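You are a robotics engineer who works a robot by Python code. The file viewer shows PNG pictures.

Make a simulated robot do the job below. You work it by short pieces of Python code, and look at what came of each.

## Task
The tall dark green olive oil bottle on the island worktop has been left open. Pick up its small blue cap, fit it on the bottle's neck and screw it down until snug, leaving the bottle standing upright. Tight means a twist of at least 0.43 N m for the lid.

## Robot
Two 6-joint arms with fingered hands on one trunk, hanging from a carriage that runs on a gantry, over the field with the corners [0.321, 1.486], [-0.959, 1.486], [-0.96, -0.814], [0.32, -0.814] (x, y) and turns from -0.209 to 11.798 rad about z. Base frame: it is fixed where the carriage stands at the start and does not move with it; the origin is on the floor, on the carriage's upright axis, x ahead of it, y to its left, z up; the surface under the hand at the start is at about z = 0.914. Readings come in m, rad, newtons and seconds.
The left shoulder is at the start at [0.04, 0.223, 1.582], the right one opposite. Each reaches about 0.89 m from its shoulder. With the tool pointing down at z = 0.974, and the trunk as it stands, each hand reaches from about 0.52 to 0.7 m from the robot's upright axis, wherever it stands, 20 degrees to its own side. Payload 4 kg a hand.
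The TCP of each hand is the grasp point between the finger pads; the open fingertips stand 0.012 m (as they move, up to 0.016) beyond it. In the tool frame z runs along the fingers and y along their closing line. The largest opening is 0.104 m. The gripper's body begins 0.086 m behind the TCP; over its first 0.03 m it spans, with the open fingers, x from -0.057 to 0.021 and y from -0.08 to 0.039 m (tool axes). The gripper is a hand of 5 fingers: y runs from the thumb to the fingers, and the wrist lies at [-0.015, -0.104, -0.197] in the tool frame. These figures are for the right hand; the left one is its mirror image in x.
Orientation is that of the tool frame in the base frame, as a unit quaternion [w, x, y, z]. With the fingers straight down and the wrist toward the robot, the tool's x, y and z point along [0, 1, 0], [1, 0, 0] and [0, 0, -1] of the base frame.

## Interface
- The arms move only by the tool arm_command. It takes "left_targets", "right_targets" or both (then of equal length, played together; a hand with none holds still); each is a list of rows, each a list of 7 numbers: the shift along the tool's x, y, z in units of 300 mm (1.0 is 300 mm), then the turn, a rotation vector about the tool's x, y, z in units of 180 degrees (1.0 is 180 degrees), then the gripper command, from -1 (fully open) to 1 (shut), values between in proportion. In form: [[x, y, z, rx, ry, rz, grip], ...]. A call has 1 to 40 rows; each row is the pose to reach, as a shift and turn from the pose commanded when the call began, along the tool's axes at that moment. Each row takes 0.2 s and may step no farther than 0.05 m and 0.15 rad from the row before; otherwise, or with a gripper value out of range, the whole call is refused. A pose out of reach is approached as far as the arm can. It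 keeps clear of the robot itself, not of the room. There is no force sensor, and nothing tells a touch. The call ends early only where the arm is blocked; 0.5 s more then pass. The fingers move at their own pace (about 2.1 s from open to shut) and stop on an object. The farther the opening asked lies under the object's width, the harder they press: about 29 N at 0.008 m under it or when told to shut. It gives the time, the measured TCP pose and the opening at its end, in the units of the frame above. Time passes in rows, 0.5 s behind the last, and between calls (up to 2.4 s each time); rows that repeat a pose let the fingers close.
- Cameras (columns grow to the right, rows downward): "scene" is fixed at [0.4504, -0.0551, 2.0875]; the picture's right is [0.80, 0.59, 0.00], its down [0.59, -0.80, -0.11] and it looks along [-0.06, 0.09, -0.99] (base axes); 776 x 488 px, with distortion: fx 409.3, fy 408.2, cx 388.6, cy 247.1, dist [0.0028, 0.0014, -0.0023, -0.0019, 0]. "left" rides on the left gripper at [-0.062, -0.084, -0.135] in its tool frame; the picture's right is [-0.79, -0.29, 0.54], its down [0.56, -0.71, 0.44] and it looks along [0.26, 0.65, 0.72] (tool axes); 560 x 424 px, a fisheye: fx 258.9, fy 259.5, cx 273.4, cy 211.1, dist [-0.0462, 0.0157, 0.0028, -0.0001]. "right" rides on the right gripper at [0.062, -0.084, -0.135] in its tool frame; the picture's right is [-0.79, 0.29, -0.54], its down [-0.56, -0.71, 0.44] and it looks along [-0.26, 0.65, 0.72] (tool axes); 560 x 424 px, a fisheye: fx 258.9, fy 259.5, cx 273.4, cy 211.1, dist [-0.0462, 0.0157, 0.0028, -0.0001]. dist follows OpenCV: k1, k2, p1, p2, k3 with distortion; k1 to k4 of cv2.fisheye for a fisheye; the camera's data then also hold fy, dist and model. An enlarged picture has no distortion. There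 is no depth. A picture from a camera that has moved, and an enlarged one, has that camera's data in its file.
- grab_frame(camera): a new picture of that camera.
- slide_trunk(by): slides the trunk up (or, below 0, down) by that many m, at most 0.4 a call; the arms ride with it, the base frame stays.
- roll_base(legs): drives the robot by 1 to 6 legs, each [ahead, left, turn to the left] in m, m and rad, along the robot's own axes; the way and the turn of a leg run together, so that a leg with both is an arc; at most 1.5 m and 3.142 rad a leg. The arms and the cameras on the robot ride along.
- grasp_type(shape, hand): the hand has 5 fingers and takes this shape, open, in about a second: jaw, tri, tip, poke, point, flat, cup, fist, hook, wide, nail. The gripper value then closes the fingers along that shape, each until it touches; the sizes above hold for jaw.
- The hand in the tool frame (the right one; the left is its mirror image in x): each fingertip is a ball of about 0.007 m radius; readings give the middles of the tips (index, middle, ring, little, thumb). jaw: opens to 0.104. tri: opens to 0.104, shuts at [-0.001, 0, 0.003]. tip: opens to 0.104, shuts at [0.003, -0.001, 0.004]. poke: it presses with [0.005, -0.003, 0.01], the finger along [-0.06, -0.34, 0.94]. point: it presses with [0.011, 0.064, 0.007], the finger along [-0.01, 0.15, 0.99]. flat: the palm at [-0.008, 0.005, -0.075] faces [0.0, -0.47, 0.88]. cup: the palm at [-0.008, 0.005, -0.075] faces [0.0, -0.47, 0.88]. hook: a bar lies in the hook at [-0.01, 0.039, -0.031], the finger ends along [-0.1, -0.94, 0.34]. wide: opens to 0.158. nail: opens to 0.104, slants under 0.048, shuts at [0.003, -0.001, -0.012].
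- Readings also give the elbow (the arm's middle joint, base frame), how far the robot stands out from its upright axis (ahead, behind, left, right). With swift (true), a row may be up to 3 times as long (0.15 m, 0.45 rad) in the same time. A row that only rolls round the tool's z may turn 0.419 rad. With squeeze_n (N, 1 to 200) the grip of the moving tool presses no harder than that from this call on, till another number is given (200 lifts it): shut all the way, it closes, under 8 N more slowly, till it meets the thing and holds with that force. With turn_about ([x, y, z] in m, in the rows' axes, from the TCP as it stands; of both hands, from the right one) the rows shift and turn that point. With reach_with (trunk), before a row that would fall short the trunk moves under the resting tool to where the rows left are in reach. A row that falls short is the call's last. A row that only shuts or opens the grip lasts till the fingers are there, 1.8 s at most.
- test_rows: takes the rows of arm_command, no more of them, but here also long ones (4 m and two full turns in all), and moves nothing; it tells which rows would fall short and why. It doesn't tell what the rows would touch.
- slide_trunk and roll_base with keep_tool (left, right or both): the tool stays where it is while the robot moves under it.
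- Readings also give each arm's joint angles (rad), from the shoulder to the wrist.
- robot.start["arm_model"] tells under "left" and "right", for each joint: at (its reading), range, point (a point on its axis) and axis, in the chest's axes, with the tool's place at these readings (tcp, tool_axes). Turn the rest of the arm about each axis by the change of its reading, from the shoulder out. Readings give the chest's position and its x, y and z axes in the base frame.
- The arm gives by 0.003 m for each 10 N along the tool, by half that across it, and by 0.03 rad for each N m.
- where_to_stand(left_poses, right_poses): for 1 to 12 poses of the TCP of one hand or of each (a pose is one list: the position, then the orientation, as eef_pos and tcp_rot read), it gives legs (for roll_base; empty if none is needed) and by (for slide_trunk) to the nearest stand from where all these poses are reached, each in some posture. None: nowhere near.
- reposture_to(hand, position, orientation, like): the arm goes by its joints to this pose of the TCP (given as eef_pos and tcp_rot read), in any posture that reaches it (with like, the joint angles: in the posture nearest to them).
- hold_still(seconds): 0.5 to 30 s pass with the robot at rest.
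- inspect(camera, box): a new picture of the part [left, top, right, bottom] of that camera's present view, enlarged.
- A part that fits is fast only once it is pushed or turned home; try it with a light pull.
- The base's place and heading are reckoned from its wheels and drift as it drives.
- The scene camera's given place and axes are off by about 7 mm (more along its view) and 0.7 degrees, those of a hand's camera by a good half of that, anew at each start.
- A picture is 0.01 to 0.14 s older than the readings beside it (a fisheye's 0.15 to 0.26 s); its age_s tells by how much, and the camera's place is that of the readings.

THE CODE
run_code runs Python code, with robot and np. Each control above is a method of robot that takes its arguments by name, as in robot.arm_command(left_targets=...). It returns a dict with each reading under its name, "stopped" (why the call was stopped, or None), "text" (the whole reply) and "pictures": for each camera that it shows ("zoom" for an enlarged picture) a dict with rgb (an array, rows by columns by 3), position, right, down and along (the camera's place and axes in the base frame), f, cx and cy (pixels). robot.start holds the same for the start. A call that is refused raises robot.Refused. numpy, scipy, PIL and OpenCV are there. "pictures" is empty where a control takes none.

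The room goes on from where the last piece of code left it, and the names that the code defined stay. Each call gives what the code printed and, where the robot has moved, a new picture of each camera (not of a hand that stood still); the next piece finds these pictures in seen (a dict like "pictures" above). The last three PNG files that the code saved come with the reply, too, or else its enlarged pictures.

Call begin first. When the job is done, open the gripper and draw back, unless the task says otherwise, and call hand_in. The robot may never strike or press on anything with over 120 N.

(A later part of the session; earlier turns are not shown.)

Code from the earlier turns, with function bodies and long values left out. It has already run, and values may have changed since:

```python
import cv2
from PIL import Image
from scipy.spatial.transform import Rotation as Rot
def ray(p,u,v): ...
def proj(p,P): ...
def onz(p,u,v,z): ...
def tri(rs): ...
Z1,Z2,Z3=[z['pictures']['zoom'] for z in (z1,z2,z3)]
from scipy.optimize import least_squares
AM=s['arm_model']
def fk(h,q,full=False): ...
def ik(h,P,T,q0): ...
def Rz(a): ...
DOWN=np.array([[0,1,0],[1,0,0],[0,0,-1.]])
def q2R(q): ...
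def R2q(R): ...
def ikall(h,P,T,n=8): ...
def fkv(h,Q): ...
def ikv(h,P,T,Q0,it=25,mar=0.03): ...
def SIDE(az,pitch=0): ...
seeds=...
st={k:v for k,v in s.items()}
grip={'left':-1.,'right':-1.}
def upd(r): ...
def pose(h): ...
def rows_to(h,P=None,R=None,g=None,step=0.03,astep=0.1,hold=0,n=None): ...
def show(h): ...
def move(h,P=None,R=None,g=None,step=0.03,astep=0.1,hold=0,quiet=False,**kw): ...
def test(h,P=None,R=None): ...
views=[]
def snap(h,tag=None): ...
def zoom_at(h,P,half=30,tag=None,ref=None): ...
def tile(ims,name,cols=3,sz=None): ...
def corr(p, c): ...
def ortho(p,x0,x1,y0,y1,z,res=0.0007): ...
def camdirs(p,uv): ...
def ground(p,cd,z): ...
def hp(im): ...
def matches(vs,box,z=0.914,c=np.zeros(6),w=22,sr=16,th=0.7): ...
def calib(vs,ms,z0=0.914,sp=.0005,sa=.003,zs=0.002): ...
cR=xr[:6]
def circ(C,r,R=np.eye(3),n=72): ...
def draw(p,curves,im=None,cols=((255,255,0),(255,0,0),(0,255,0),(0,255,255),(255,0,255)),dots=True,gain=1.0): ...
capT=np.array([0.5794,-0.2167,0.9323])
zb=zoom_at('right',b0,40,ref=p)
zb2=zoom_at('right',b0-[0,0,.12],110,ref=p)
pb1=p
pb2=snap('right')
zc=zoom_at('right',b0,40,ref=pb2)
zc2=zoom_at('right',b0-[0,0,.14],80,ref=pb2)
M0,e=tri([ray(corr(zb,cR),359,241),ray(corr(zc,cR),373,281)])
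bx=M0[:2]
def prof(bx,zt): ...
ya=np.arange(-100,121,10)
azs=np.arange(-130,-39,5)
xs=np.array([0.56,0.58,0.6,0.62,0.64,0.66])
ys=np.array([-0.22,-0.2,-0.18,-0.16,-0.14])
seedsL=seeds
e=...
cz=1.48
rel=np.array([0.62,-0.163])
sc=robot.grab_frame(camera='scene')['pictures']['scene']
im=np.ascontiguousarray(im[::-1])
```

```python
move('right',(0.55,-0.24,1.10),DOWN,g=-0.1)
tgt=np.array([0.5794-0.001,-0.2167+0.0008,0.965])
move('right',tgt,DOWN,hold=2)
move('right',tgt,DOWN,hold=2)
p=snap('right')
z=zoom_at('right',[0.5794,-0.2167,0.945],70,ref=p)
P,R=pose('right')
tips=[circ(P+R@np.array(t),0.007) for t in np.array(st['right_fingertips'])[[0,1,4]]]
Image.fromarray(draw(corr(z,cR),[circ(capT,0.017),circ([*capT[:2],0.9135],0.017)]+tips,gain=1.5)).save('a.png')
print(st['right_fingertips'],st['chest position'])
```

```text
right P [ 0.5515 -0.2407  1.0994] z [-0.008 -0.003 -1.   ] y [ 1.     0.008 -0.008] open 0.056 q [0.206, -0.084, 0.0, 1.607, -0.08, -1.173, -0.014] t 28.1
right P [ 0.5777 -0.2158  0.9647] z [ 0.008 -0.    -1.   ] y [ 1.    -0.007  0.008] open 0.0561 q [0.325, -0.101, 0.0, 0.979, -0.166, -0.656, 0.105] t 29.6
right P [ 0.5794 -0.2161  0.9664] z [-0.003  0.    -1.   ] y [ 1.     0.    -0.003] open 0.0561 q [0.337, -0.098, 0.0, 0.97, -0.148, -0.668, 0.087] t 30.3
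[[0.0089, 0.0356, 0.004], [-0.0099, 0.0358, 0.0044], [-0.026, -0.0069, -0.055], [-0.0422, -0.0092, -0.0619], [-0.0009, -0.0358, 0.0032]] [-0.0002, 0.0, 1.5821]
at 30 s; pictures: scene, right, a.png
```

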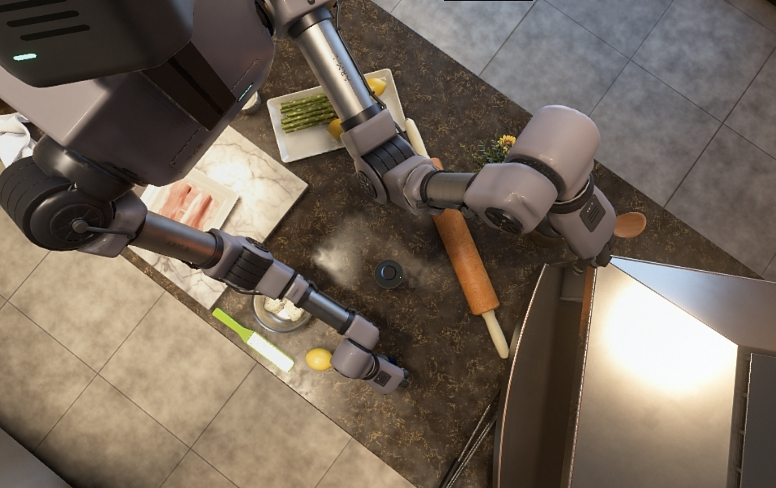

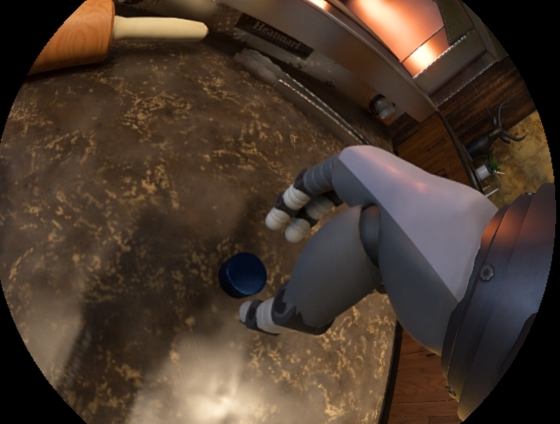

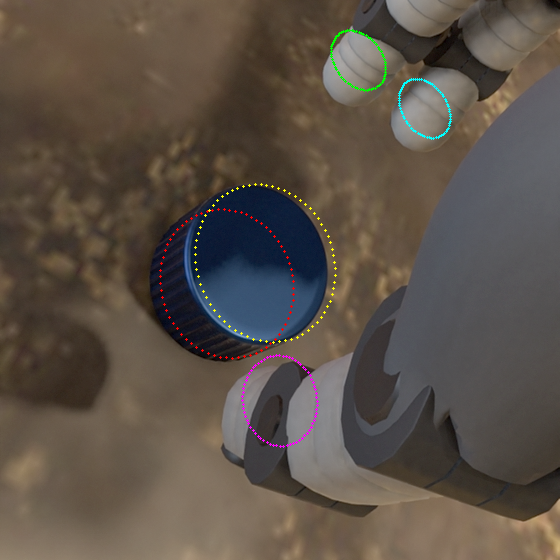

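```python
def mount(vs):
    ps=[v['R'].T@(v['position']-v['tcp']) for v in vs]
    rs=Rot.from_matrix([v['R'].T@np.stack([v['right'],v['down'],v['along']],1) for v in vs])
    return np.mean(ps,0),rs.mean().as_matrix(),np.std(ps,0)
MP={};MR={}
MP['right'],MR['right'],sd=mount([v for v in views if v['hand']=='right']);print(MP['right'],MR['right'].T,sd)
CC={'right':cR,'left':np.zeros(6)}
def intool(p):
    q=dict(p);h=p['hand'];q['position']=MP[h];q['right'],q['down'],q['along']=MR[h].T
    return corr(q,CC[h])
def inbase(p,w=0.5):
    # average of the TCP reading and the picture's own camera pose
    q=dict(p);h=p['hand']
    q['position']=w*(p['tcp']+p['R']@MP[h])+(1-w)*p['position']
    M=Rot.from_matrix([p['R']@MR[h],np.stack([p['right'],p['down'],p['along']],1)]).mean([w,1-w]).as_matrix()
    q['right'],q['down'],q['along']=M.T
    return corr(q,CC[h])
for nm,q in(('pic',corr(z,cR)),('tcp',inbase(z,1)),('raw',z)):
    print(nm,onz(q,257,264,0.9323))
zt=intool(z)
for nm,uv,t in (('index',(349,80),0),('middle',(419,124),1),('thumb',(258,408),4)):
    o,d=ray(zt,*uv);T=np.array(st['right_fingertips'][t]);print(nm,T,o+d*((T-o)@d)-T)
```

```text
[ 0.0619 -0.0839 -0.1355] [[-0.7885  0.2891 -0.5429]
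 [-0.5586 -0.7061  0.4353]
 [-0.2575  0.6465  0.7182]] [0.0009 0.0009 0.0008]
pic [ 0.5773 -0.2148  0.9323]
tcp [ 0.5786 -0.2147  0.9323]
raw [ 0.579  -0.2149  0.9323]
index [0.0089 0.0356 0.004 ] [-0.0006 -0.0028  0.0021]
middle [-0.0099  0.0358  0.0044] [-0.0008 -0.002   0.0013]
thumb [-0.0009 -0.0358  0.0032] [ 0.0026 -0.0013  0.0016]
at 30 s; pictures: none, as the robot has not moved
```

```python
tg=np.array([0.5777,-0.2146,0.938])
move('right',tg,DOWN,step=0.01,hold=2)
tg[2]=0.9285
move('right',tg,DOWN,step=0.005,hold=2)
p=snap('right')
za=zoom_at('right',[0.5785,-0.2152,0.93],70,ref=p)
tile([draw(za,[],gain=1.5)],'a.png',1)
print(st['text'])
```

```text
right P [ 0.5771 -0.2159  0.9371] z [-0.003  0.    -1.   ] y [ 1.     0.    -0.003] open 0.0561 q [0.375, -0.094, 0.0, 0.808, -0.173, -0.546, 0.122] t 31.4
right P [ 0.5788 -0.2116  0.9275] z [ 0.003  0.006 -1.   ] y [1.    0.001 0.003] open 0.0561 q [0.394, -0.096, 0.0, 0.738, -0.183, -0.489, 0.141] t 32.3
time: 32.3
left_eef_pos: [0.6036, 0.152, 1.4935]
left_tcp_rot: [0.0, 0.707, 0.707, 0.0]
left_opening: 0.1036
left_shape: jaw
left_fingertips: [[-0.0106, 0.0576, 0.0031], [0.0094, 0.0584, 0.0046], [0.031, 0.0589, -0.0003], [0.0547, 0.0551, -0.0176], [0.0, -0.0589, 0.002]]
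left_joint angles: [1.004, -0.344, 0.0, 1.649, -0.354, -2.004, -0.03]
left_elbow: [0.3291, 0.1075, 1.4355]
right_eef_pos: [0.5788, -0.2116, 0.9275]
right_tcp_rot: [-0.001, 0.707, 0.708, 0.003]
right_opening: 0.0561
right_shape: tri
right_fingertips: [[0.0089, 0.0356, 0.004], [-0.0099, 0.0358, 0.0044], [-0.026, -0.0069, -0.055], [-0.0422, -0.0092, -0.0619], [-0.0009, -0.0358, 0.0032]]
right_joint angles: [0.394, -0.096, 0.0, 0.738, -0.183, -0.489, 0.141]
right_elbow: [0.1993, -0.1886, 1.2775]
right joints allow a turn about the tool's z of: [0.0, -0.698]
trunk travel left (down, up): [-0.755, 0.045]
robot x, y, heading: [0.0028, 0.0051, -0.002]
stands out: [0.68, 0.094, 0.294, 0.284]
chest position: [-0.0001, 0.0, 1.5821]
chest axes: [[1.0, 0.0, 0.0], [0.0, 1.0, 0.0], [0.0, 0.0, 1.0]]
at 32 s; pictures: scene, right, a.png
```

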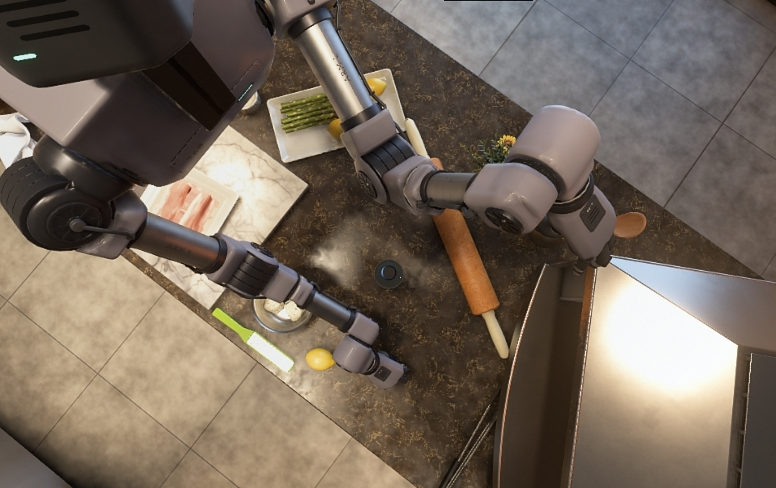

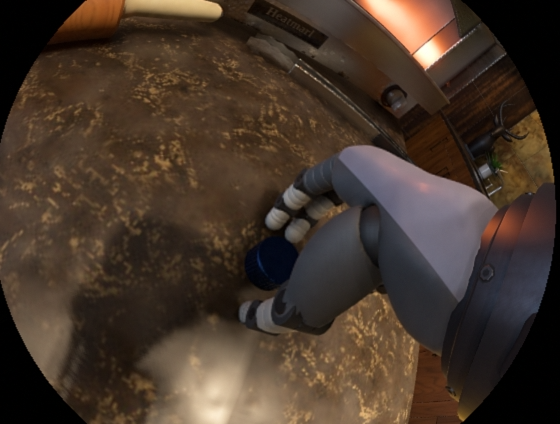

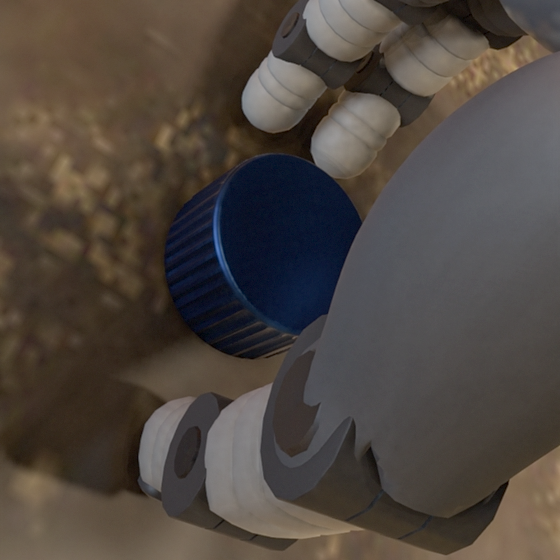

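```python
from scipy.spatial import cKDTree
def cdist(p,curve,pts):
    uv=proj(p,curve);pts=np.array(pts,float)
    a=uv[:-1];b=uv[1:];ab=b-a
    t=np.clip(((pts[:,None]-a)*ab).sum(2)/(ab*ab).sum(1),0,1)
    dv=pts[:,None]-(a+t[...,None]*ab);d=np.linalg.norm(dv,axis=2);k=d.argmin(1);i=np.arange(len(pts))
    cen=uv.mean(0);sg=np.sign((dv[i,k]*(pts-cen)).sum(1))
    return d[i,k]*sg
zt=intool(za)
top=[(275,153),(250,159),(226,180),(215,215),(220,255),(240,295),(268,323),(292,333),(305,160),(335,182),(358,213)]
bot=[(165,250),(168,278),(185,316),(212,346),(248,359),(170,225)]
def f(x):
    return np.r_[cdist(zt,circ([x[0],x[1],x[2]],0.0169,n=200),top),cdist(zt,circ([x[0],x[1],x[2]+x[3]],0.0169,n=200),bot)]
r=least_squares(f,[0,0,-0.005,0.018],x_scale=1e-3);print(r.x,r.fun.round(1))
x=r.x
Image.fromarray(draw(zt,[circ(x[:3],0.0169),circ(x[:3]+[0,0,x[3]],0.0169)],gain=1.5)).save('a.png')
print('fk',fk('right',st['right_joint angles'])[0]+st['chest position'],'pic',za['position']-za['R']@MP['right'],'read',st['right_eef_pos'])
print('cap in base',za['tcp']+za['R']@x[:3])
```

```text
[-0.0019  0.0003 -0.0063  0.0185] [-0.   0.   0.9  0.4 -0.8 -1.2  0.1 -0.4 -0.6 -1.1  0.2  0.5 -0.8 -1.8  0.7  1.9  1.4]
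fk [ 0.5777 -0.2114  0.9279] pic [ 0.5779 -0.2132  0.9288] read [0.5788, -0.2116, 0.9275]
cap in base [ 0.5791 -0.2135  0.9338]
at 32 s; pictures: a.png
```

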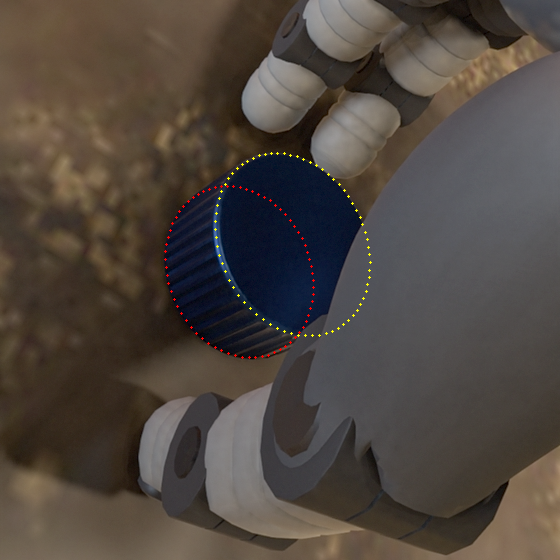

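```python
cmd={'right':(np.array([0.5781,-0.2121,0.928]),DOWN.copy()),'left':(np.array([0.6036,0.152,1.4935]),DOWN.copy())}
def mk(h,poses,g):
    P0,R0=cmd[h];gs=g if hasattr(g,'__len__') else [g]*len(poses)
    return [[*map(float,R0.T@(P-P0)/0.3),*map(float,Rot.from_matrix(R0.T@R).as_rotvec()/np.pi),float(gg)] for (P,R),gg in zip(poses,gs)]
def path(h,P=None,R=None,step=0.03,astep=0.1,hold=0,start=None):
    P0,R0=cmd[h] if start is None else start
    P=P0 if P is None else np.array(P,float);R=R0 if R is None else R
    rv=Rot.from_matrix(R0.T@R).as_rotvec()
    n=int(max(1,np.ceil(np.linalg.norm(P-P0)/step-1e-6),np.ceil(np.linalg.norm(rv)/astep-1e-6)))
    ps=[(P0+(P-P0)*i/n,R0@Rot.from_rotvec(rv*i/n).as_matrix()) for i in range(1,n+1)]
    return ps+[ps[-1]]*hold
log=[]
def err(h):
    P,R=pose(h);return (P-cmd[h][0])*1000,Rot.from_matrix(R@cmd[h][1].T).as_rotvec()
def play(h,ps,g=None,quiet=False,**kw):
    if g is None: g=grip[h]
    r=upd(robot.arm_command(**{h+'_targets':mk(h,ps,g)},**kw))
    grip[h]=g[-1] if hasattr(g,'__len__') else g
    cmd[h]=ps[-1]
    e=err(h);log.append((h,st['time'],*e))
    if r.get('stopped') or 'short' in r['text']: print(r['text'])
    if not quiet: print(h,'cmd',cmd[h][0],'err mm',e[0].round(1),'rad',e[1].round(3),'open',st[h+'_opening'],'q',st[h+'_joint angles'],'t',st['time'])
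    return r
def go(h,P=None,R=None,g=None,step=0.03,astep=0.1,hold=0,**kw):
    return play(h,path(h,P,R,step,astep,hold),g,**kw)
go('right',cmd['right'][0]+[-0.0005,-0.001,0],hold=1)
go('right',g=1,hold=6,squeeze_n=10)
print(st['right_fingertips'])
p=snap('right')
za=zoom_at('right',[0.5785,-0.2152,0.93],70,ref=p)
tile([draw(za,[],gain=1.5)],'a.png',1)
```

```text
right cmd [ 0.5776 -0.2131  0.928 ] err mm [-0.1  0.   1.3] rad [ 0.006 -0.003  0.001] open 0.0561 q [0.393, -0.093, 0.0, 0.742, -0.178, -0.49, 0.138] t 32.9
right cmd [ 0.5776 -0.2131  0.928 ] err mm [-0.1  0.2  1.3] rad [ 0.006 -0.003  0.001] open 0.0288 q [0.393, -0.093, 0.0, 0.742, -0.178, -0.49, 0.138] t 35.8
[[0.0067, 0.0208, 0.004], [-0.0104, 0.0205, 0.0039], [-0.0264, -0.0044, -0.0656], [-0.0427, -0.0083, -0.0703], [-0.0003, -0.0226, 0.0027]]
at 36 s; pictures: scene, right, a.png
```

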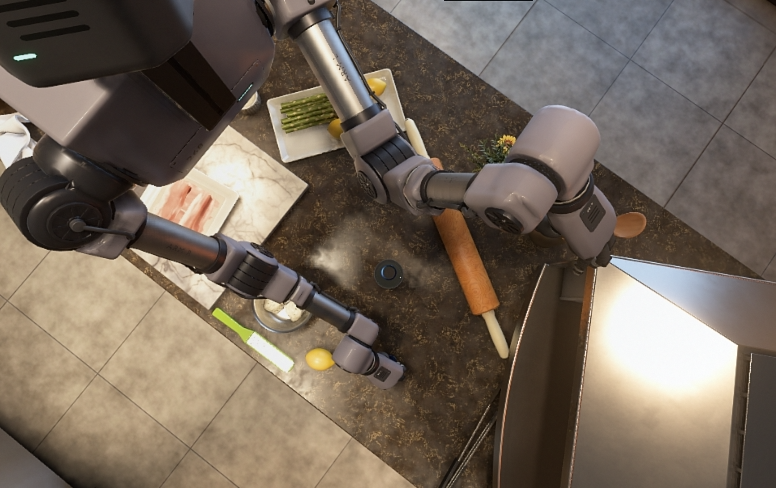

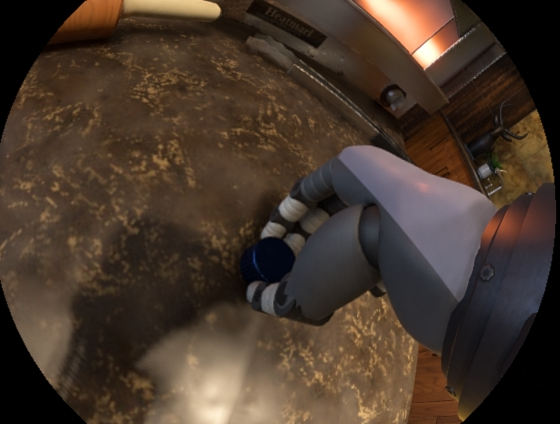

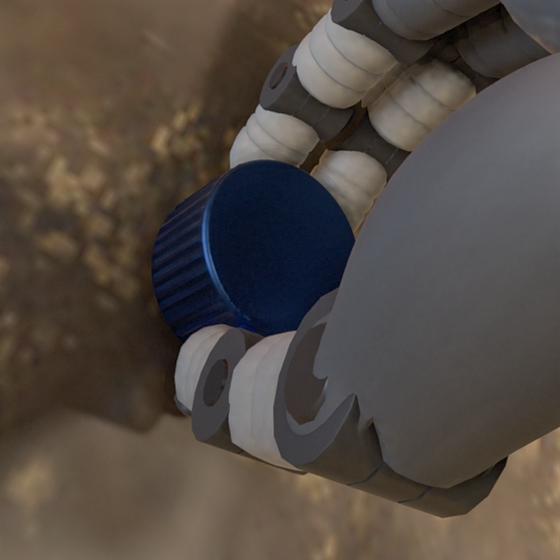

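```python
go('right',cmd['right'][0]+[0,0,0.04],step=0.008)
go('right',[0.58,-0.24,1.26],step=0.03,hold=1)
print(st['right_fingertips'])
p=snap('right')
P,R=pose('right')
zh=zoom_at('right',P+R@[0,0,0.002],45,ref=p)
Image.fromarray(cv2.resize(draw(zh,[],gain=1.8),None,fx=1.6,fy=1.6,interpolation=cv2.INTER_CUBIC)).save('a.png')
```

```text
right cmd [ 0.5776 -0.2131  0.968 ] err mm [ 0.2  0.3 -0.5] rad [ 0.006 -0.003  0.001] open 0.0289 q [0.323, -0.103, 0.0, 0.998, -0.147, -0.674, 0.086] t 37.3
right cmd [ 0.58 -0.24  1.26] err mm [-2.7 -1.2  0.2] rad [ 0.006 -0.003  0.001] open 0.0 q [0.443, -0.094, 0.0, 1.817, -0.087, -1.609, -0.019] t 40.0
[[0.0065, 0.0038, 0.0037], [-0.0107, 0.0018, 0.0027], [-0.0257, -0.0065, -0.0573], [-0.0421, -0.0087, -0.0638], [0.0002, -0.005, 0.0016]]
at 40 s; pictures: scene, right, a.png
```

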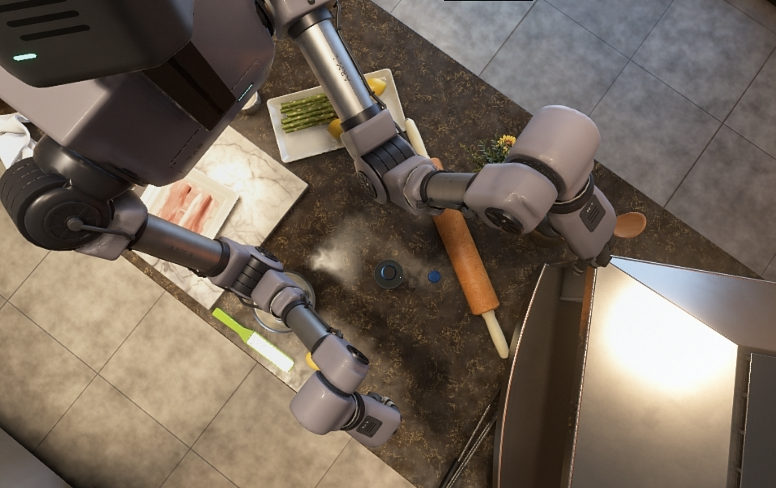

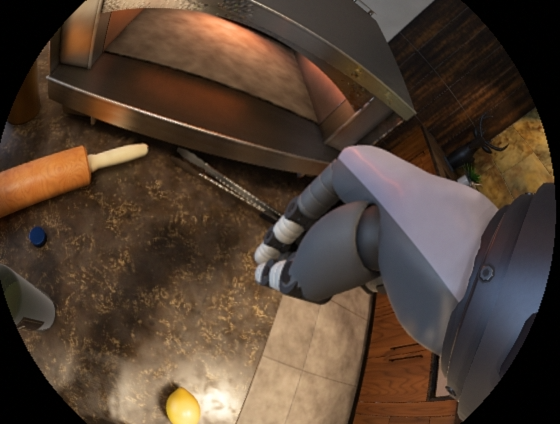

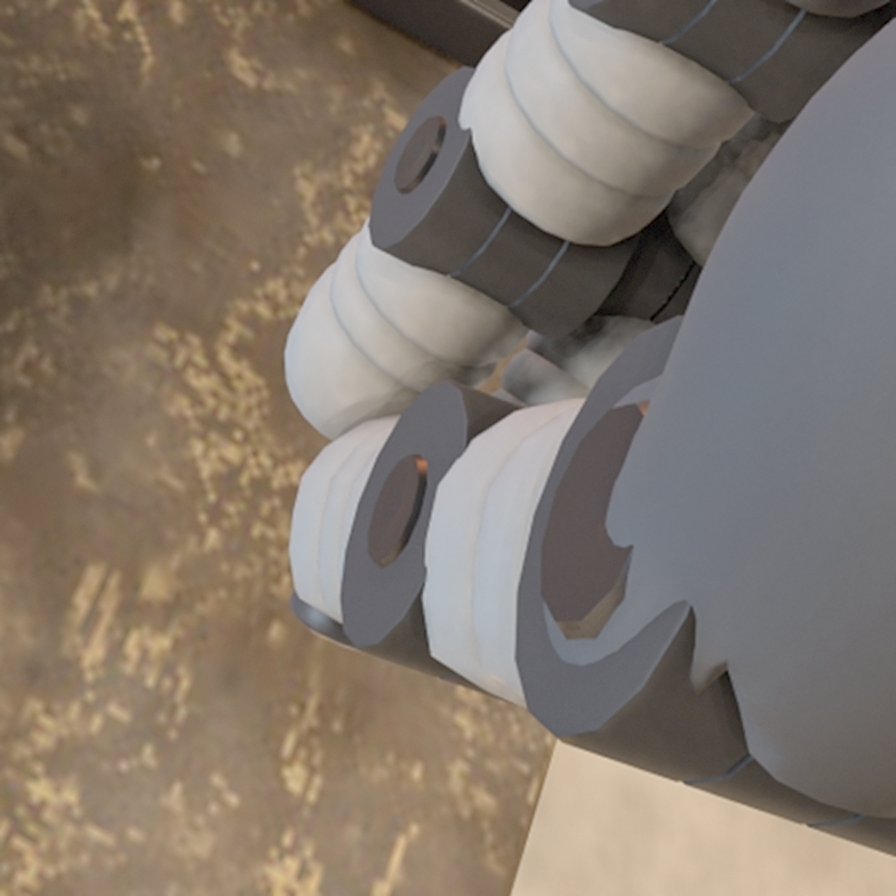

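```python
zs1=robot.inspect(camera='scene',box=[330,240,460,390])['pictures']['zoom']
c1=onz(zs1,*proj(zs1,onz(seen['scene'],434,277,0.932))[0],0.932);print(c1)
zq=zoom_at('right',c1+[0.008,-0.008,0],25)
zl=zoom_at('left',c1+[0.008,-0.008,0],25)
Image.fromarray(zs1['rgb']).save('a.png')
tile([draw(zq,[],gain=1.5),draw(zl,[],gain=1.5)],'b.png',2)
```

```text
[0.5287 0.0543 0.932 ]
at 40 s; pictures: a.png, b.png
```

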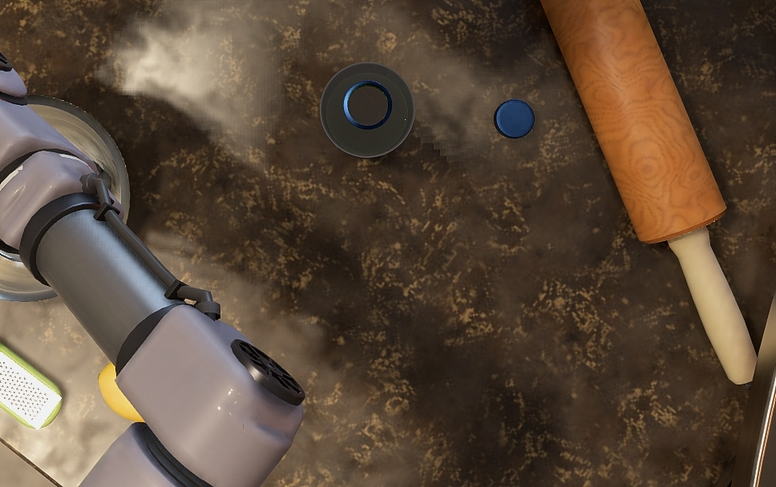

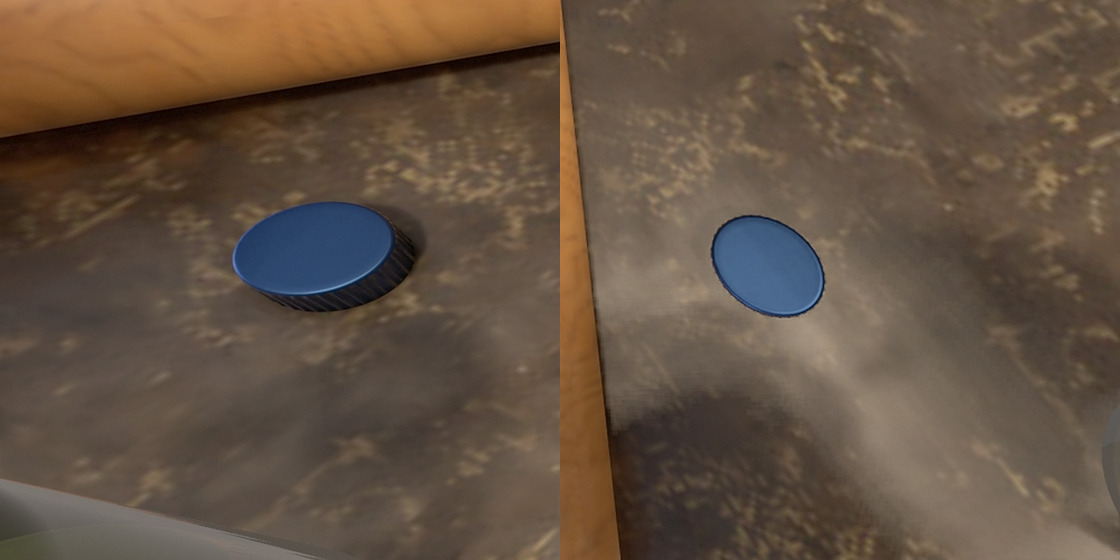

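```python
zt=intool(za)
top=[(265,159),(240,163),(216,185),(205,225),(210,265),(228,303),(250,328),(295,166),(325,188),(348,220)]
bot=[(152,262),(155,240),(157,295),(168,325),(177,338)]
def capR(a,b): return Rot.from_rotvec([a,b,0]).as_matrix()
def fitcap(zt,top,bot,x0=(0,0,-0.006),zprior=None,h=0.0185):
    def f(x):
        R=capR(x[3],x[4])
        return np.r_[cdist(zt,circ(x[:3],0.0169,R,n=200),top),cdist(zt,circ(x[:3]+R[:,2]*h,0.0169,R,n=200),bot),(x[2]-x0[2])/(zprior or 1),x[3:5]/0.2]
    r=least_squares(f,[*x0,0,0],x_scale=[1e-3]*3+[.05]*2);print('cap in tool',r.x,'rms',np.sqrt((r.fun**2).mean()).round(2));return r.x
fitcap(zt,top,bot,zprior=0.001)
c1=tri([ray(corr(zq,cR),313,247),ray(zl,208,266)]);print(c1,onz(corr(zq,cR),313,247,0.9325),onz(zl,208,266,0.9325))
c1=np.array([0.537,0.047,0.932]);bxy=np.array([0.4275,-0.0215])
def segd(a,b,c,zmax=1.19):
    t=np.linspace(0,1,20)[:,None];p=a+(b-a)*t
    return np.min(np.hypot(np.linalg.norm(p[:,:2]-c,axis=1),np.maximum(0,p[:,2]-zmax)))
for relc in ((0.55,-0.25),(0.56,-0.30),(0.6,-0.25)):
  for yaw in (-45,-60,-75):
    off=np.r_[c1[:2]-relc,1.48];out=[]
    q=np.array(AM['right']['at'])
    for zz_ in (0.925,1.05,1.25):
        q,e=ik('right',np.r_[relc,zz_-1.48],Rz(yaw)@DOWN,q)
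        P,T,ps,ax=fkv('right',q[None]);ps=ps[0]+off;ax=ax[0]
        w5=ps[3]+ax[3]*0.212
        out.append((round(e,4),round(segd(ps[3],w5,bxy),3),round(segd(w5,ps[4],bxy),3)))
        if zz_==0.925: q1=q.round(2);w=w5.round(3)
    print(relc,yaw,out,q1,w)
```

```text
cap in tool [ 0.001  -0.0025 -0.0072  0.0269  0.0258] rms 0.8
(array([0.5351, 0.0595, 0.9184]), [np.float64(0.002056448211324048), np.float64(0.00205644821132401)]) [0.5318 0.0527 0.9325] [0.5368 0.0599 0.9325]
(0.55, -0.25) -45 [(np.float64(0.0), np.float64(0.183), np.float64(0.134)), (np.float64(0.0), np.float64(0.189), np.float64(0.146)), (np.float64(0.0), np.float64(0.239), np.float64(0.29))] [ 0.26 -0.18  0.    1.17 -0.73 -1.05  1.04] [0.446 0.163 1.09 ]
(0.55, -0.25) -60 [(np.float64(0.0), np.float64(0.196), np.float64(0.158)), (np.float64(0.0), np.float64(0.203), np.float64(0.168)), (np.float64(0.0), np.float64(0.245), np.float64(0.302))] [ 0.33 -0.2   0.    1.05 -0.83 -1.17  1.34] [0.462 0.179 1.085]
(0.55, -0.25) -75 [(np.float64(0.0), np.float64(0.204), np.float64(0.179)), (np.float64(0.0), np.float64(0.211), np.float64(0.188)), (np.float64(0.0), np.float64(0.245), np.float64(0.313))] [ 0.41 -0.21  0.    0.91 -0.87 -1.31  1.61] [0.482 0.192 1.084]
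(0.56, -0.3) -45 [(np.float64(0.0), np.float64(0.185), np.float64(0.134)), (np.float64(0.0), np.float64(0.189), np.float64(0.146)), (np.float64(0.0), np.float64(0.231), np.float64(0.29))] [ 0.29 -0.08  0.    1.15 -0.61 -1.04  1.  ] [0.449 0.164 1.09 ]
(0.56, -0.3) -60 [(np.float64(0.0), np.float64(0.199), np.float64(0.158)), (np.float64(0.0), np.float64(0.204), np.float64(0.168)), (np.float64(0.0), np.float64(0.24), np.float64(0.302))] [ 0.36 -0.11  0.    1.04 -0.73 -1.15  1.29] [0.464 0.18  1.086]
(0.56, -0.3) -75 [(np.float64(0.0), np.float64(0.209), np.float64(0.179)), (np.float64(0.0), np.float64(0.213), np.float64(0.188)), (np.float64(0.0), np.float64(0.243), np.float64(0.313))] [ 0.44 -0.12  0.    0.9  -0.78 -1.28  1.56] [0.485 0.192 1.084]
(0.6, -0.25) -45 [(np.float64(0.0), np.float64(0.181), np.float64(0.134)), (np.float64(0.0), np.float64(0.187), np.float64(0.146)), (np.float64(0.0), np.float64(0.241), np.float64(0.29))] [ 0.43 -0.16  0.    0.92 -0.73 -1.    1.12] [0.442 0.161 1.088]
(0.6, -0.25) -60 [(np.float64(0.0), np.float64(0.193), np.float64(0.158)), (np.float64(0.0), np.float64(0.2), np.float64(0.168)), (np.float64(0.0), np.float64(0.247), np.float64(0.302))] [ 0.51 -0.18  0.    0.77 -0.83 -1.11  1.43] [0.456 0.177 1.085]
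(0.6, -0.25) -75 [(np.float64(0.0), np.float64(0.2), np.float64(0.179)), (np.float64(0.0), np.float64(0.207), np.float64(0.188)), (np.float64(0.0), np.float64(0.248), np.float64(0.313))] [ 0.63 -0.19  0.    0.56 -0.85 -1.22  1.73] [0.475 0.189 1.084]
at 40 s; pictures: none, as the robot has not moved
```

```python
go('right',[0.58,-0.26,1.33],g=-0.1,step=0.03,squeeze_n=5)
def base(legs=None,by=None,**kw):
    x0=np.array(st['robot x, y, heading']);c0=np.array(st['chest position']);A0=np.array(st['chest axes']).T
    r=upd(robot.roll_base(legs=legs,**kw) if legs is not None else robot.slide_trunk(by=by,**kw))
    c1_=np.array(st['chest position']);A1=np.array(st['chest axes']).T
    dR=Rz(np.degrees(np.arctan2(A1[1,0],A1[0,0])-np.arctan2(A0[1,0],A0[0,0])))
    for h in cmd:
        if kw.get('keep_tool') in (h,'both'): continue
        cmd[h]=(c1_+dR@(cmd[h][0]-c0),dR@cmd[h][1])
    print('robot',st['robot x, y, heading'],'chest',st['chest position'],st['chest axes'][0],{h:(cmd[h][0],err(h)[0].round(1),err(h)[1].round(3)) for h in cmd})
    return r
r=base(legs=[[-0.025,0.325,0]])
```

```text
right cmd [ 0.58 -0.26  1.33] err mm [-3.1 -1.1  0.5] rad [ 0.006 -0.003  0.001] open 0.0558 q [0.574, -0.03, 0.0, 1.871, -0.023, -1.796, -0.005] t 41.1
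robot [-0.0232, 0.32, 0.005] chest [-0.025, 0.3214, 1.5825] [1.0, 0.0062, 0.0] {'right': (array([0.5568, 0.0649, 1.3304]), array([-2.1, -1.3, -0.2]), array([ 0.007, -0.004,  0.001])), 'left': (array([0.5778, 0.477 , 1.4939]), array([-0. ,  1.4,  0.4]), array([0.   , 0.   , 0.001]))}
at 43 s; pictures: scene, right, left
```

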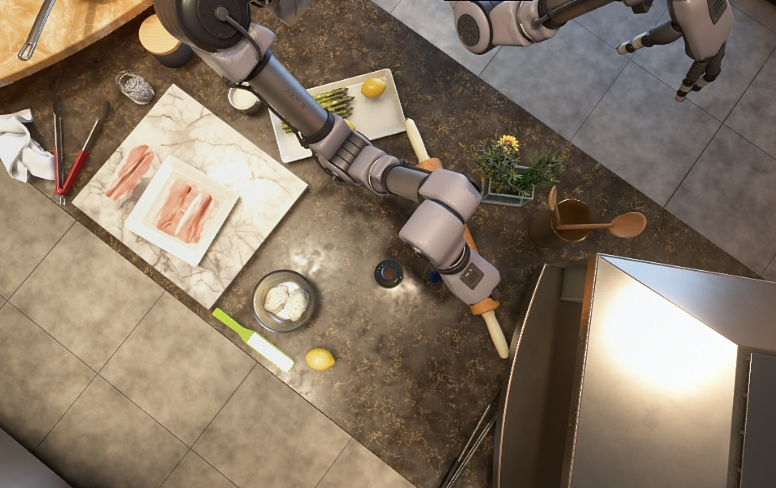

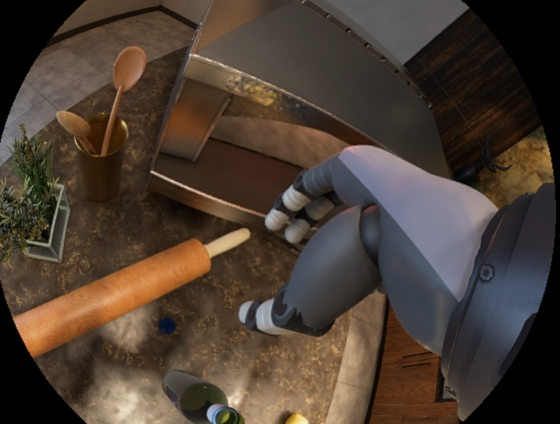

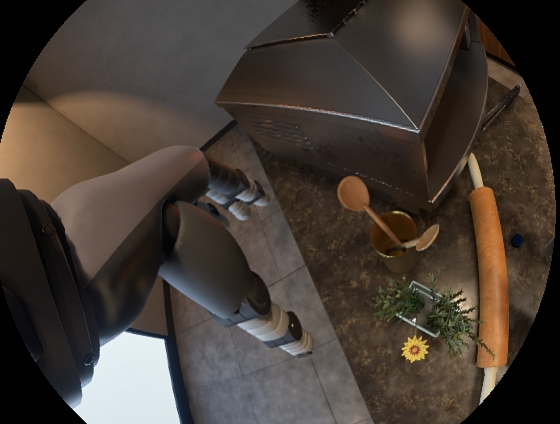

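```python
def resync(h,pos=True):
    P,R=pose(h)
    A=np.array(st['chest axes']).T
    Pf=np.array(st['chest position'])+A@fk(h,st[h+'_joint angles'])[0]
    cmd[h]=(P.copy() if pos else cmd[h][0],R.copy())
resync('right')
RG=Rz(-60)@DOWN
go('right',[0.55,0.07,1.28],Rz(-25)@DOWN)
base(by=-0.10)
go('right',[0.55,0.07,1.18],RG,hold=2)
pa=snap('right');za1=zoom_at('right',c1,30,ref=pa)
go('right',[0.545,0.062,1.06],RG,hold=2)
pb=snap('right');za2=zoom_at('right',c1,45,ref=pb)
tile([pa['rgb'],pb['rgb']],'a.png',2)
tile([draw(inbase(z),[circ(c1,0.0169)],gain=1.5) for z in (za1,za2)],'b.png',2)
```

```text
right cmd [0.55 0.07 1.28] err mm [-0.7 -1.   0.2] rad [ 0.003 -0.001 -0.001] open 0.0558 q [0.485, -0.185, 0.0, 1.759, -0.445, -1.632, 0.311] t 44.7
robot [-0.0249, 0.319, 0.008] chest [-0.0238, 0.3208, 1.4824] [1.0, 0.0062, 0.0] {'right': (array([0.5517, 0.0689, 1.1809]), array([ 0. ,  1.5, -0.5]), array([ 0.003, -0.001,  0.002])), 'left': (array([0.5795, 0.4759, 1.3948]), array([-2. ,  2.8,  1.2]), array([0.   , 0.   , 0.001]))}
right cmd [0.55 0.07 1.18] err mm [-1.4  0.2 -0.9] rad [-0.001 -0.002  0.005] open 0.0558 q [0.559, -0.276, 0.0, 1.534, -0.831, -1.714, 0.871] t 48.3
right cmd [0.545 0.062 1.06 ] err mm [-2.   0.2 -2.1] rad [-0.001 -0.002  0.005] open 0.0558 q [0.403, -0.225, 0.0, 1.375, -0.78, -1.466, 1.063] t 50.0
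at 50 s; pictures: scene, right, left, a.png, b.png
```

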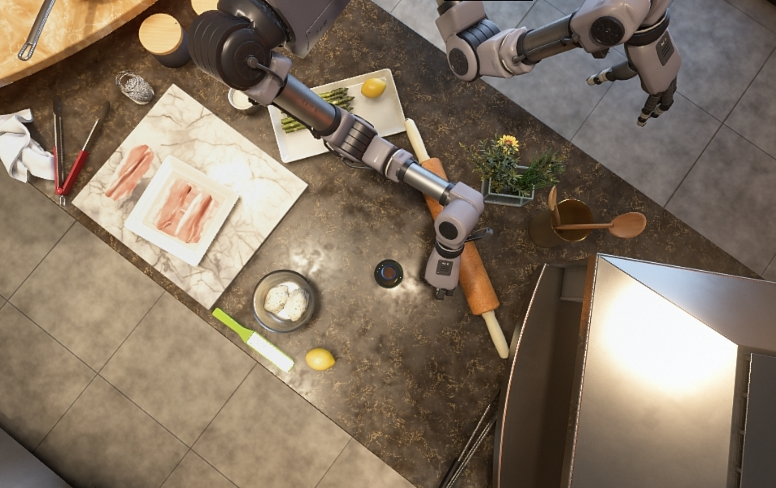

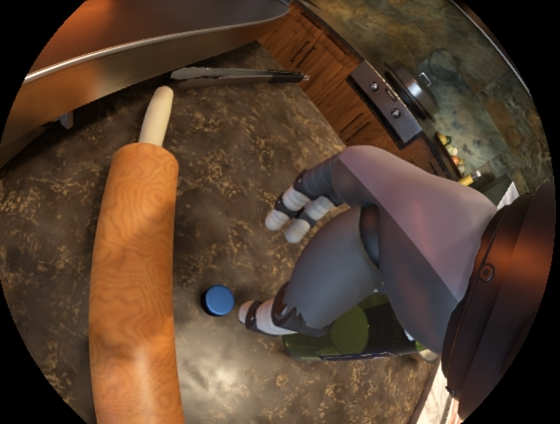

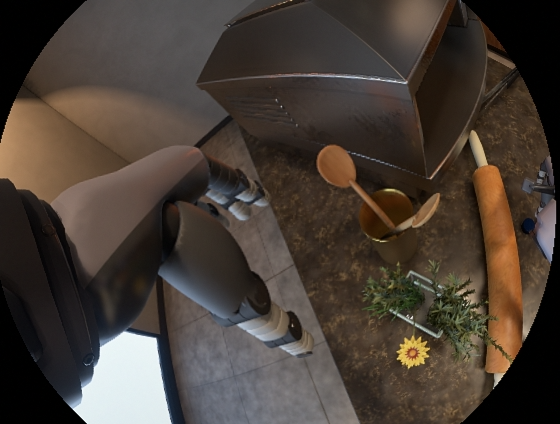

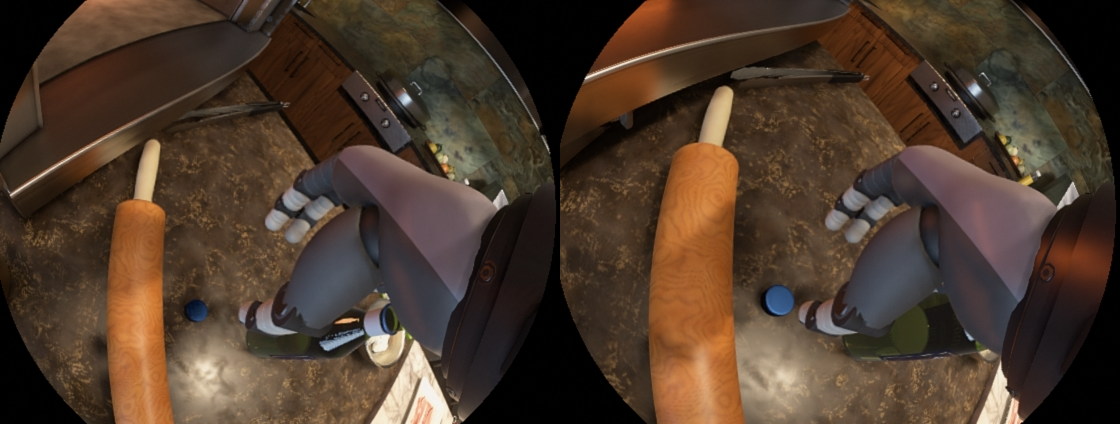

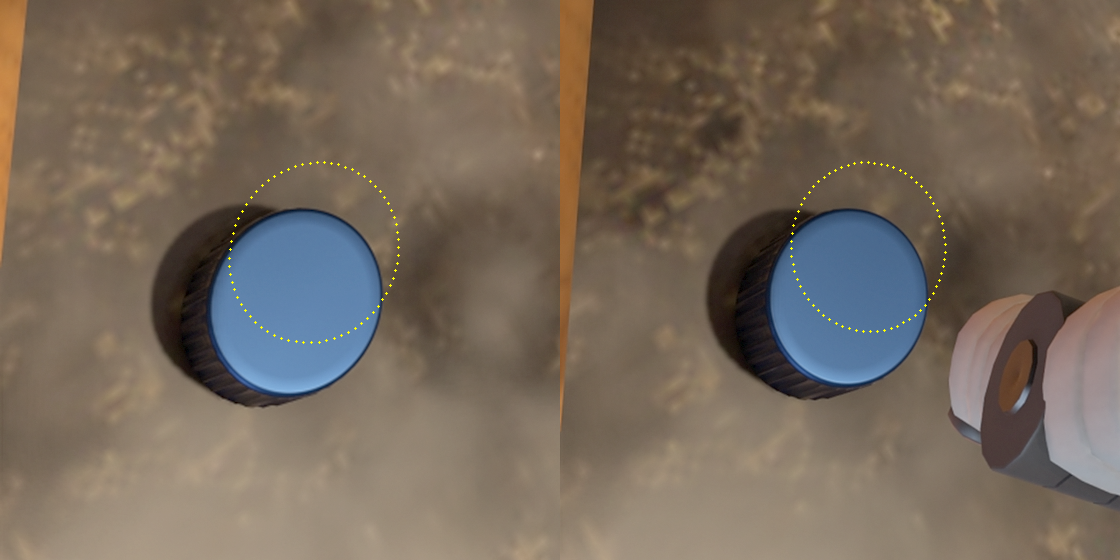

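```python
cs=[onz(inbase(za1),295,303,0.9325),onz(inbase(za2),287,298,0.9325)];print(cs,'ring',onz(inbase(pa),386,319,1.168))
c1=np.mean(cs,0)
resync('right',pos=False)
cmd['right']=(cmd['right'][0]+[-0.0015,0.0002,-0.0015],cmd['right'][1])
want=np.array([-0.003,0.0,0])
tg=c1-RG@want;tg[2]=0.97
go('right',tg,RG,step=0.02,hold=1)
tg[2]=0.934
go('right',tg,RG,step=0.008,hold=2)
p=snap('right')
def handzoom(half=45,off=(0,0,0.002)):
    u,v=proj(dict(intool(views[0])),np.array(off))[0]
    z=robot.inspect(camera='right',box=[int(u-half),int(v-half),int(u+half),int(v+half)])['pictures']['zoom']
    z['tcp'],z['R']=pose('right');z['hand']='right';return z
zh=handzoom(55)
P,R=cmd['right'];ct=R.T@(c1-P);print(ct)
Image.fromarray(draw(intool(zh),[circ(ct,0.0169),circ(ct+[0,0,0.0185],0.0169)],gain=1.5)).save('a.png')
```

```text
[array([0.5308, 0.0554, 0.9325]), array([0.5309, 0.0571, 0.9325])] ring [ 0.4302 -0.0181  1.168 ]
right cmd [0.5335 0.0577 0.97  ] err mm [ 0.1 -0.4  0. ] rad [-0.004 -0.001 -0.006] open 0.0558 q [0.34, -0.188, 0.0, 1.183, -0.784, -1.276, 1.234] t 51.4
right cmd [0.5335 0.0577 0.934 ] err mm [-0.4 -0.3  1.1] rad [-0.001 -0.002 -0.006] open 0.0558 q [0.346, -0.171, 0.0, 1.059, -0.798, -1.187, 1.319] t 52.9
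[-0.003  -0.      0.0015]
at 53 s; pictures: scene, right, a.png
```

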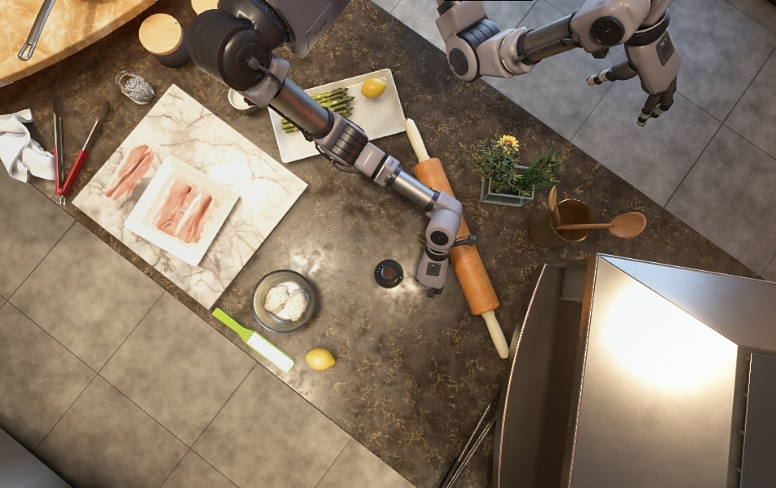

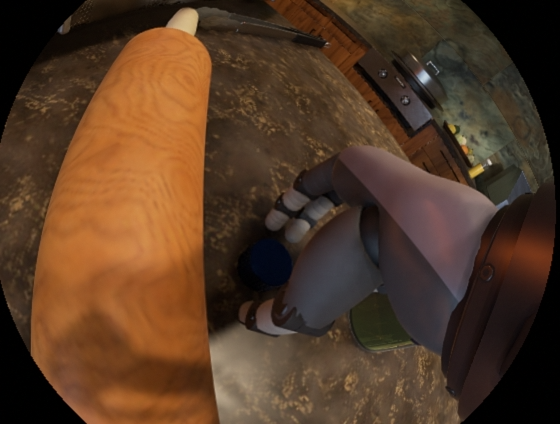

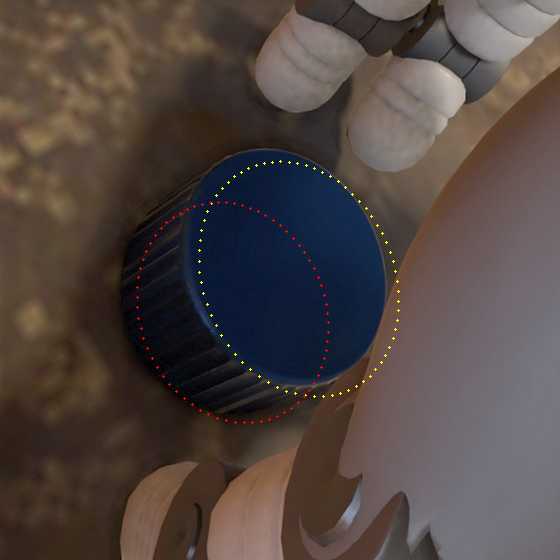

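```python
tg[2]=0.9272
tg[:2]+=(RG@np.array([0.0005,0.0,0]))[:2]
go('right',tg,RG,step=0.004,hold=2)
seq=[handzoom(45)]
go('right',g=0.52,hold=8,squeeze_n=4);print(st['right_fingertips'])
seq.append(handzoom(45))
go('right',tg+[0,0,0.004],step=0.002,hold=1);print(st['right_fingertips'])
seq.append(handzoom(45))
for i in range(3):
    upd(robot.hold_still(seconds=2));print(st['time'],st['right_opening'],st['right_fingertips'])
    seq.append(handzoom(45))
tile([draw(z,[],gain=2.0) for z in seq],'a.png',3)
```

```text
right cmd [0.5339 0.058  0.9272] err mm [-0.6 -0.4  0.6] rad [-0.001 -0.002 -0.006] open 0.0558 q [0.354, -0.168, 0.0, 1.025, -0.801, -1.168, 1.34] t 53.8
right cmd [0.5339 0.058  0.9272] err mm [-0.6 -0.3  0.7] rad [-0.001 -0.002 -0.006] open 0.0284 q [0.353, -0.168, 0.0, 1.025, -0.801, -1.168, 1.34] t 56.7
[[0.0072, 0.0201, 0.0037], [-0.0099, 0.0198, 0.0031], [-0.0267, -0.006, -0.0605], [-0.0425, -0.0076, -0.0676], [-0.0003, -0.0227, 0.0031]]
right cmd [0.5339 0.058  0.9312] err mm [-0.1  1.9 -0.3] rad [-0.001 -0.002 -0.006] open 0.0282 q [0.349, -0.171, 0.0, 1.042, -0.801, -1.176, 1.332] t 57.4
[[0.0072, 0.0201, 0.0037], [-0.0099, 0.0198, 0.0031], [-0.0267, -0.006, -0.0605], [-0.0425, -0.0076, -0.0676], [-0.0003, -0.0227, 0.0031]]
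59.4 0.0282 [[0.0072, 0.0201, 0.0037], [-0.0099, 0.0198, 0.0031], [-0.0267, -0.006, -0.0605], [-0.0425, -0.0076, -0.0676], [-0.0003, -0.0227, 0.0031]]
61.4 0.0282 [[0.0072, 0.0201, 0.0037], [-0.0099, 0.0198, 0.0031], [-0.0267, -0.006, -0.0605], [-0.0425, -0.0076, -0.0676], [-0.0003, -0.0227, 0.0031]]
63.4 0.0282 [[0.0072, 0.0201, 0.0037], [-0.0099, 0.0198, 0.0031], [-0.0267, -0.006, -0.0605], [-0.0425, -0.0076, -0.0676], [-0.0003, -0.0227, 0.0031]]
at 63 s; pictures: scene, right, a.png
```

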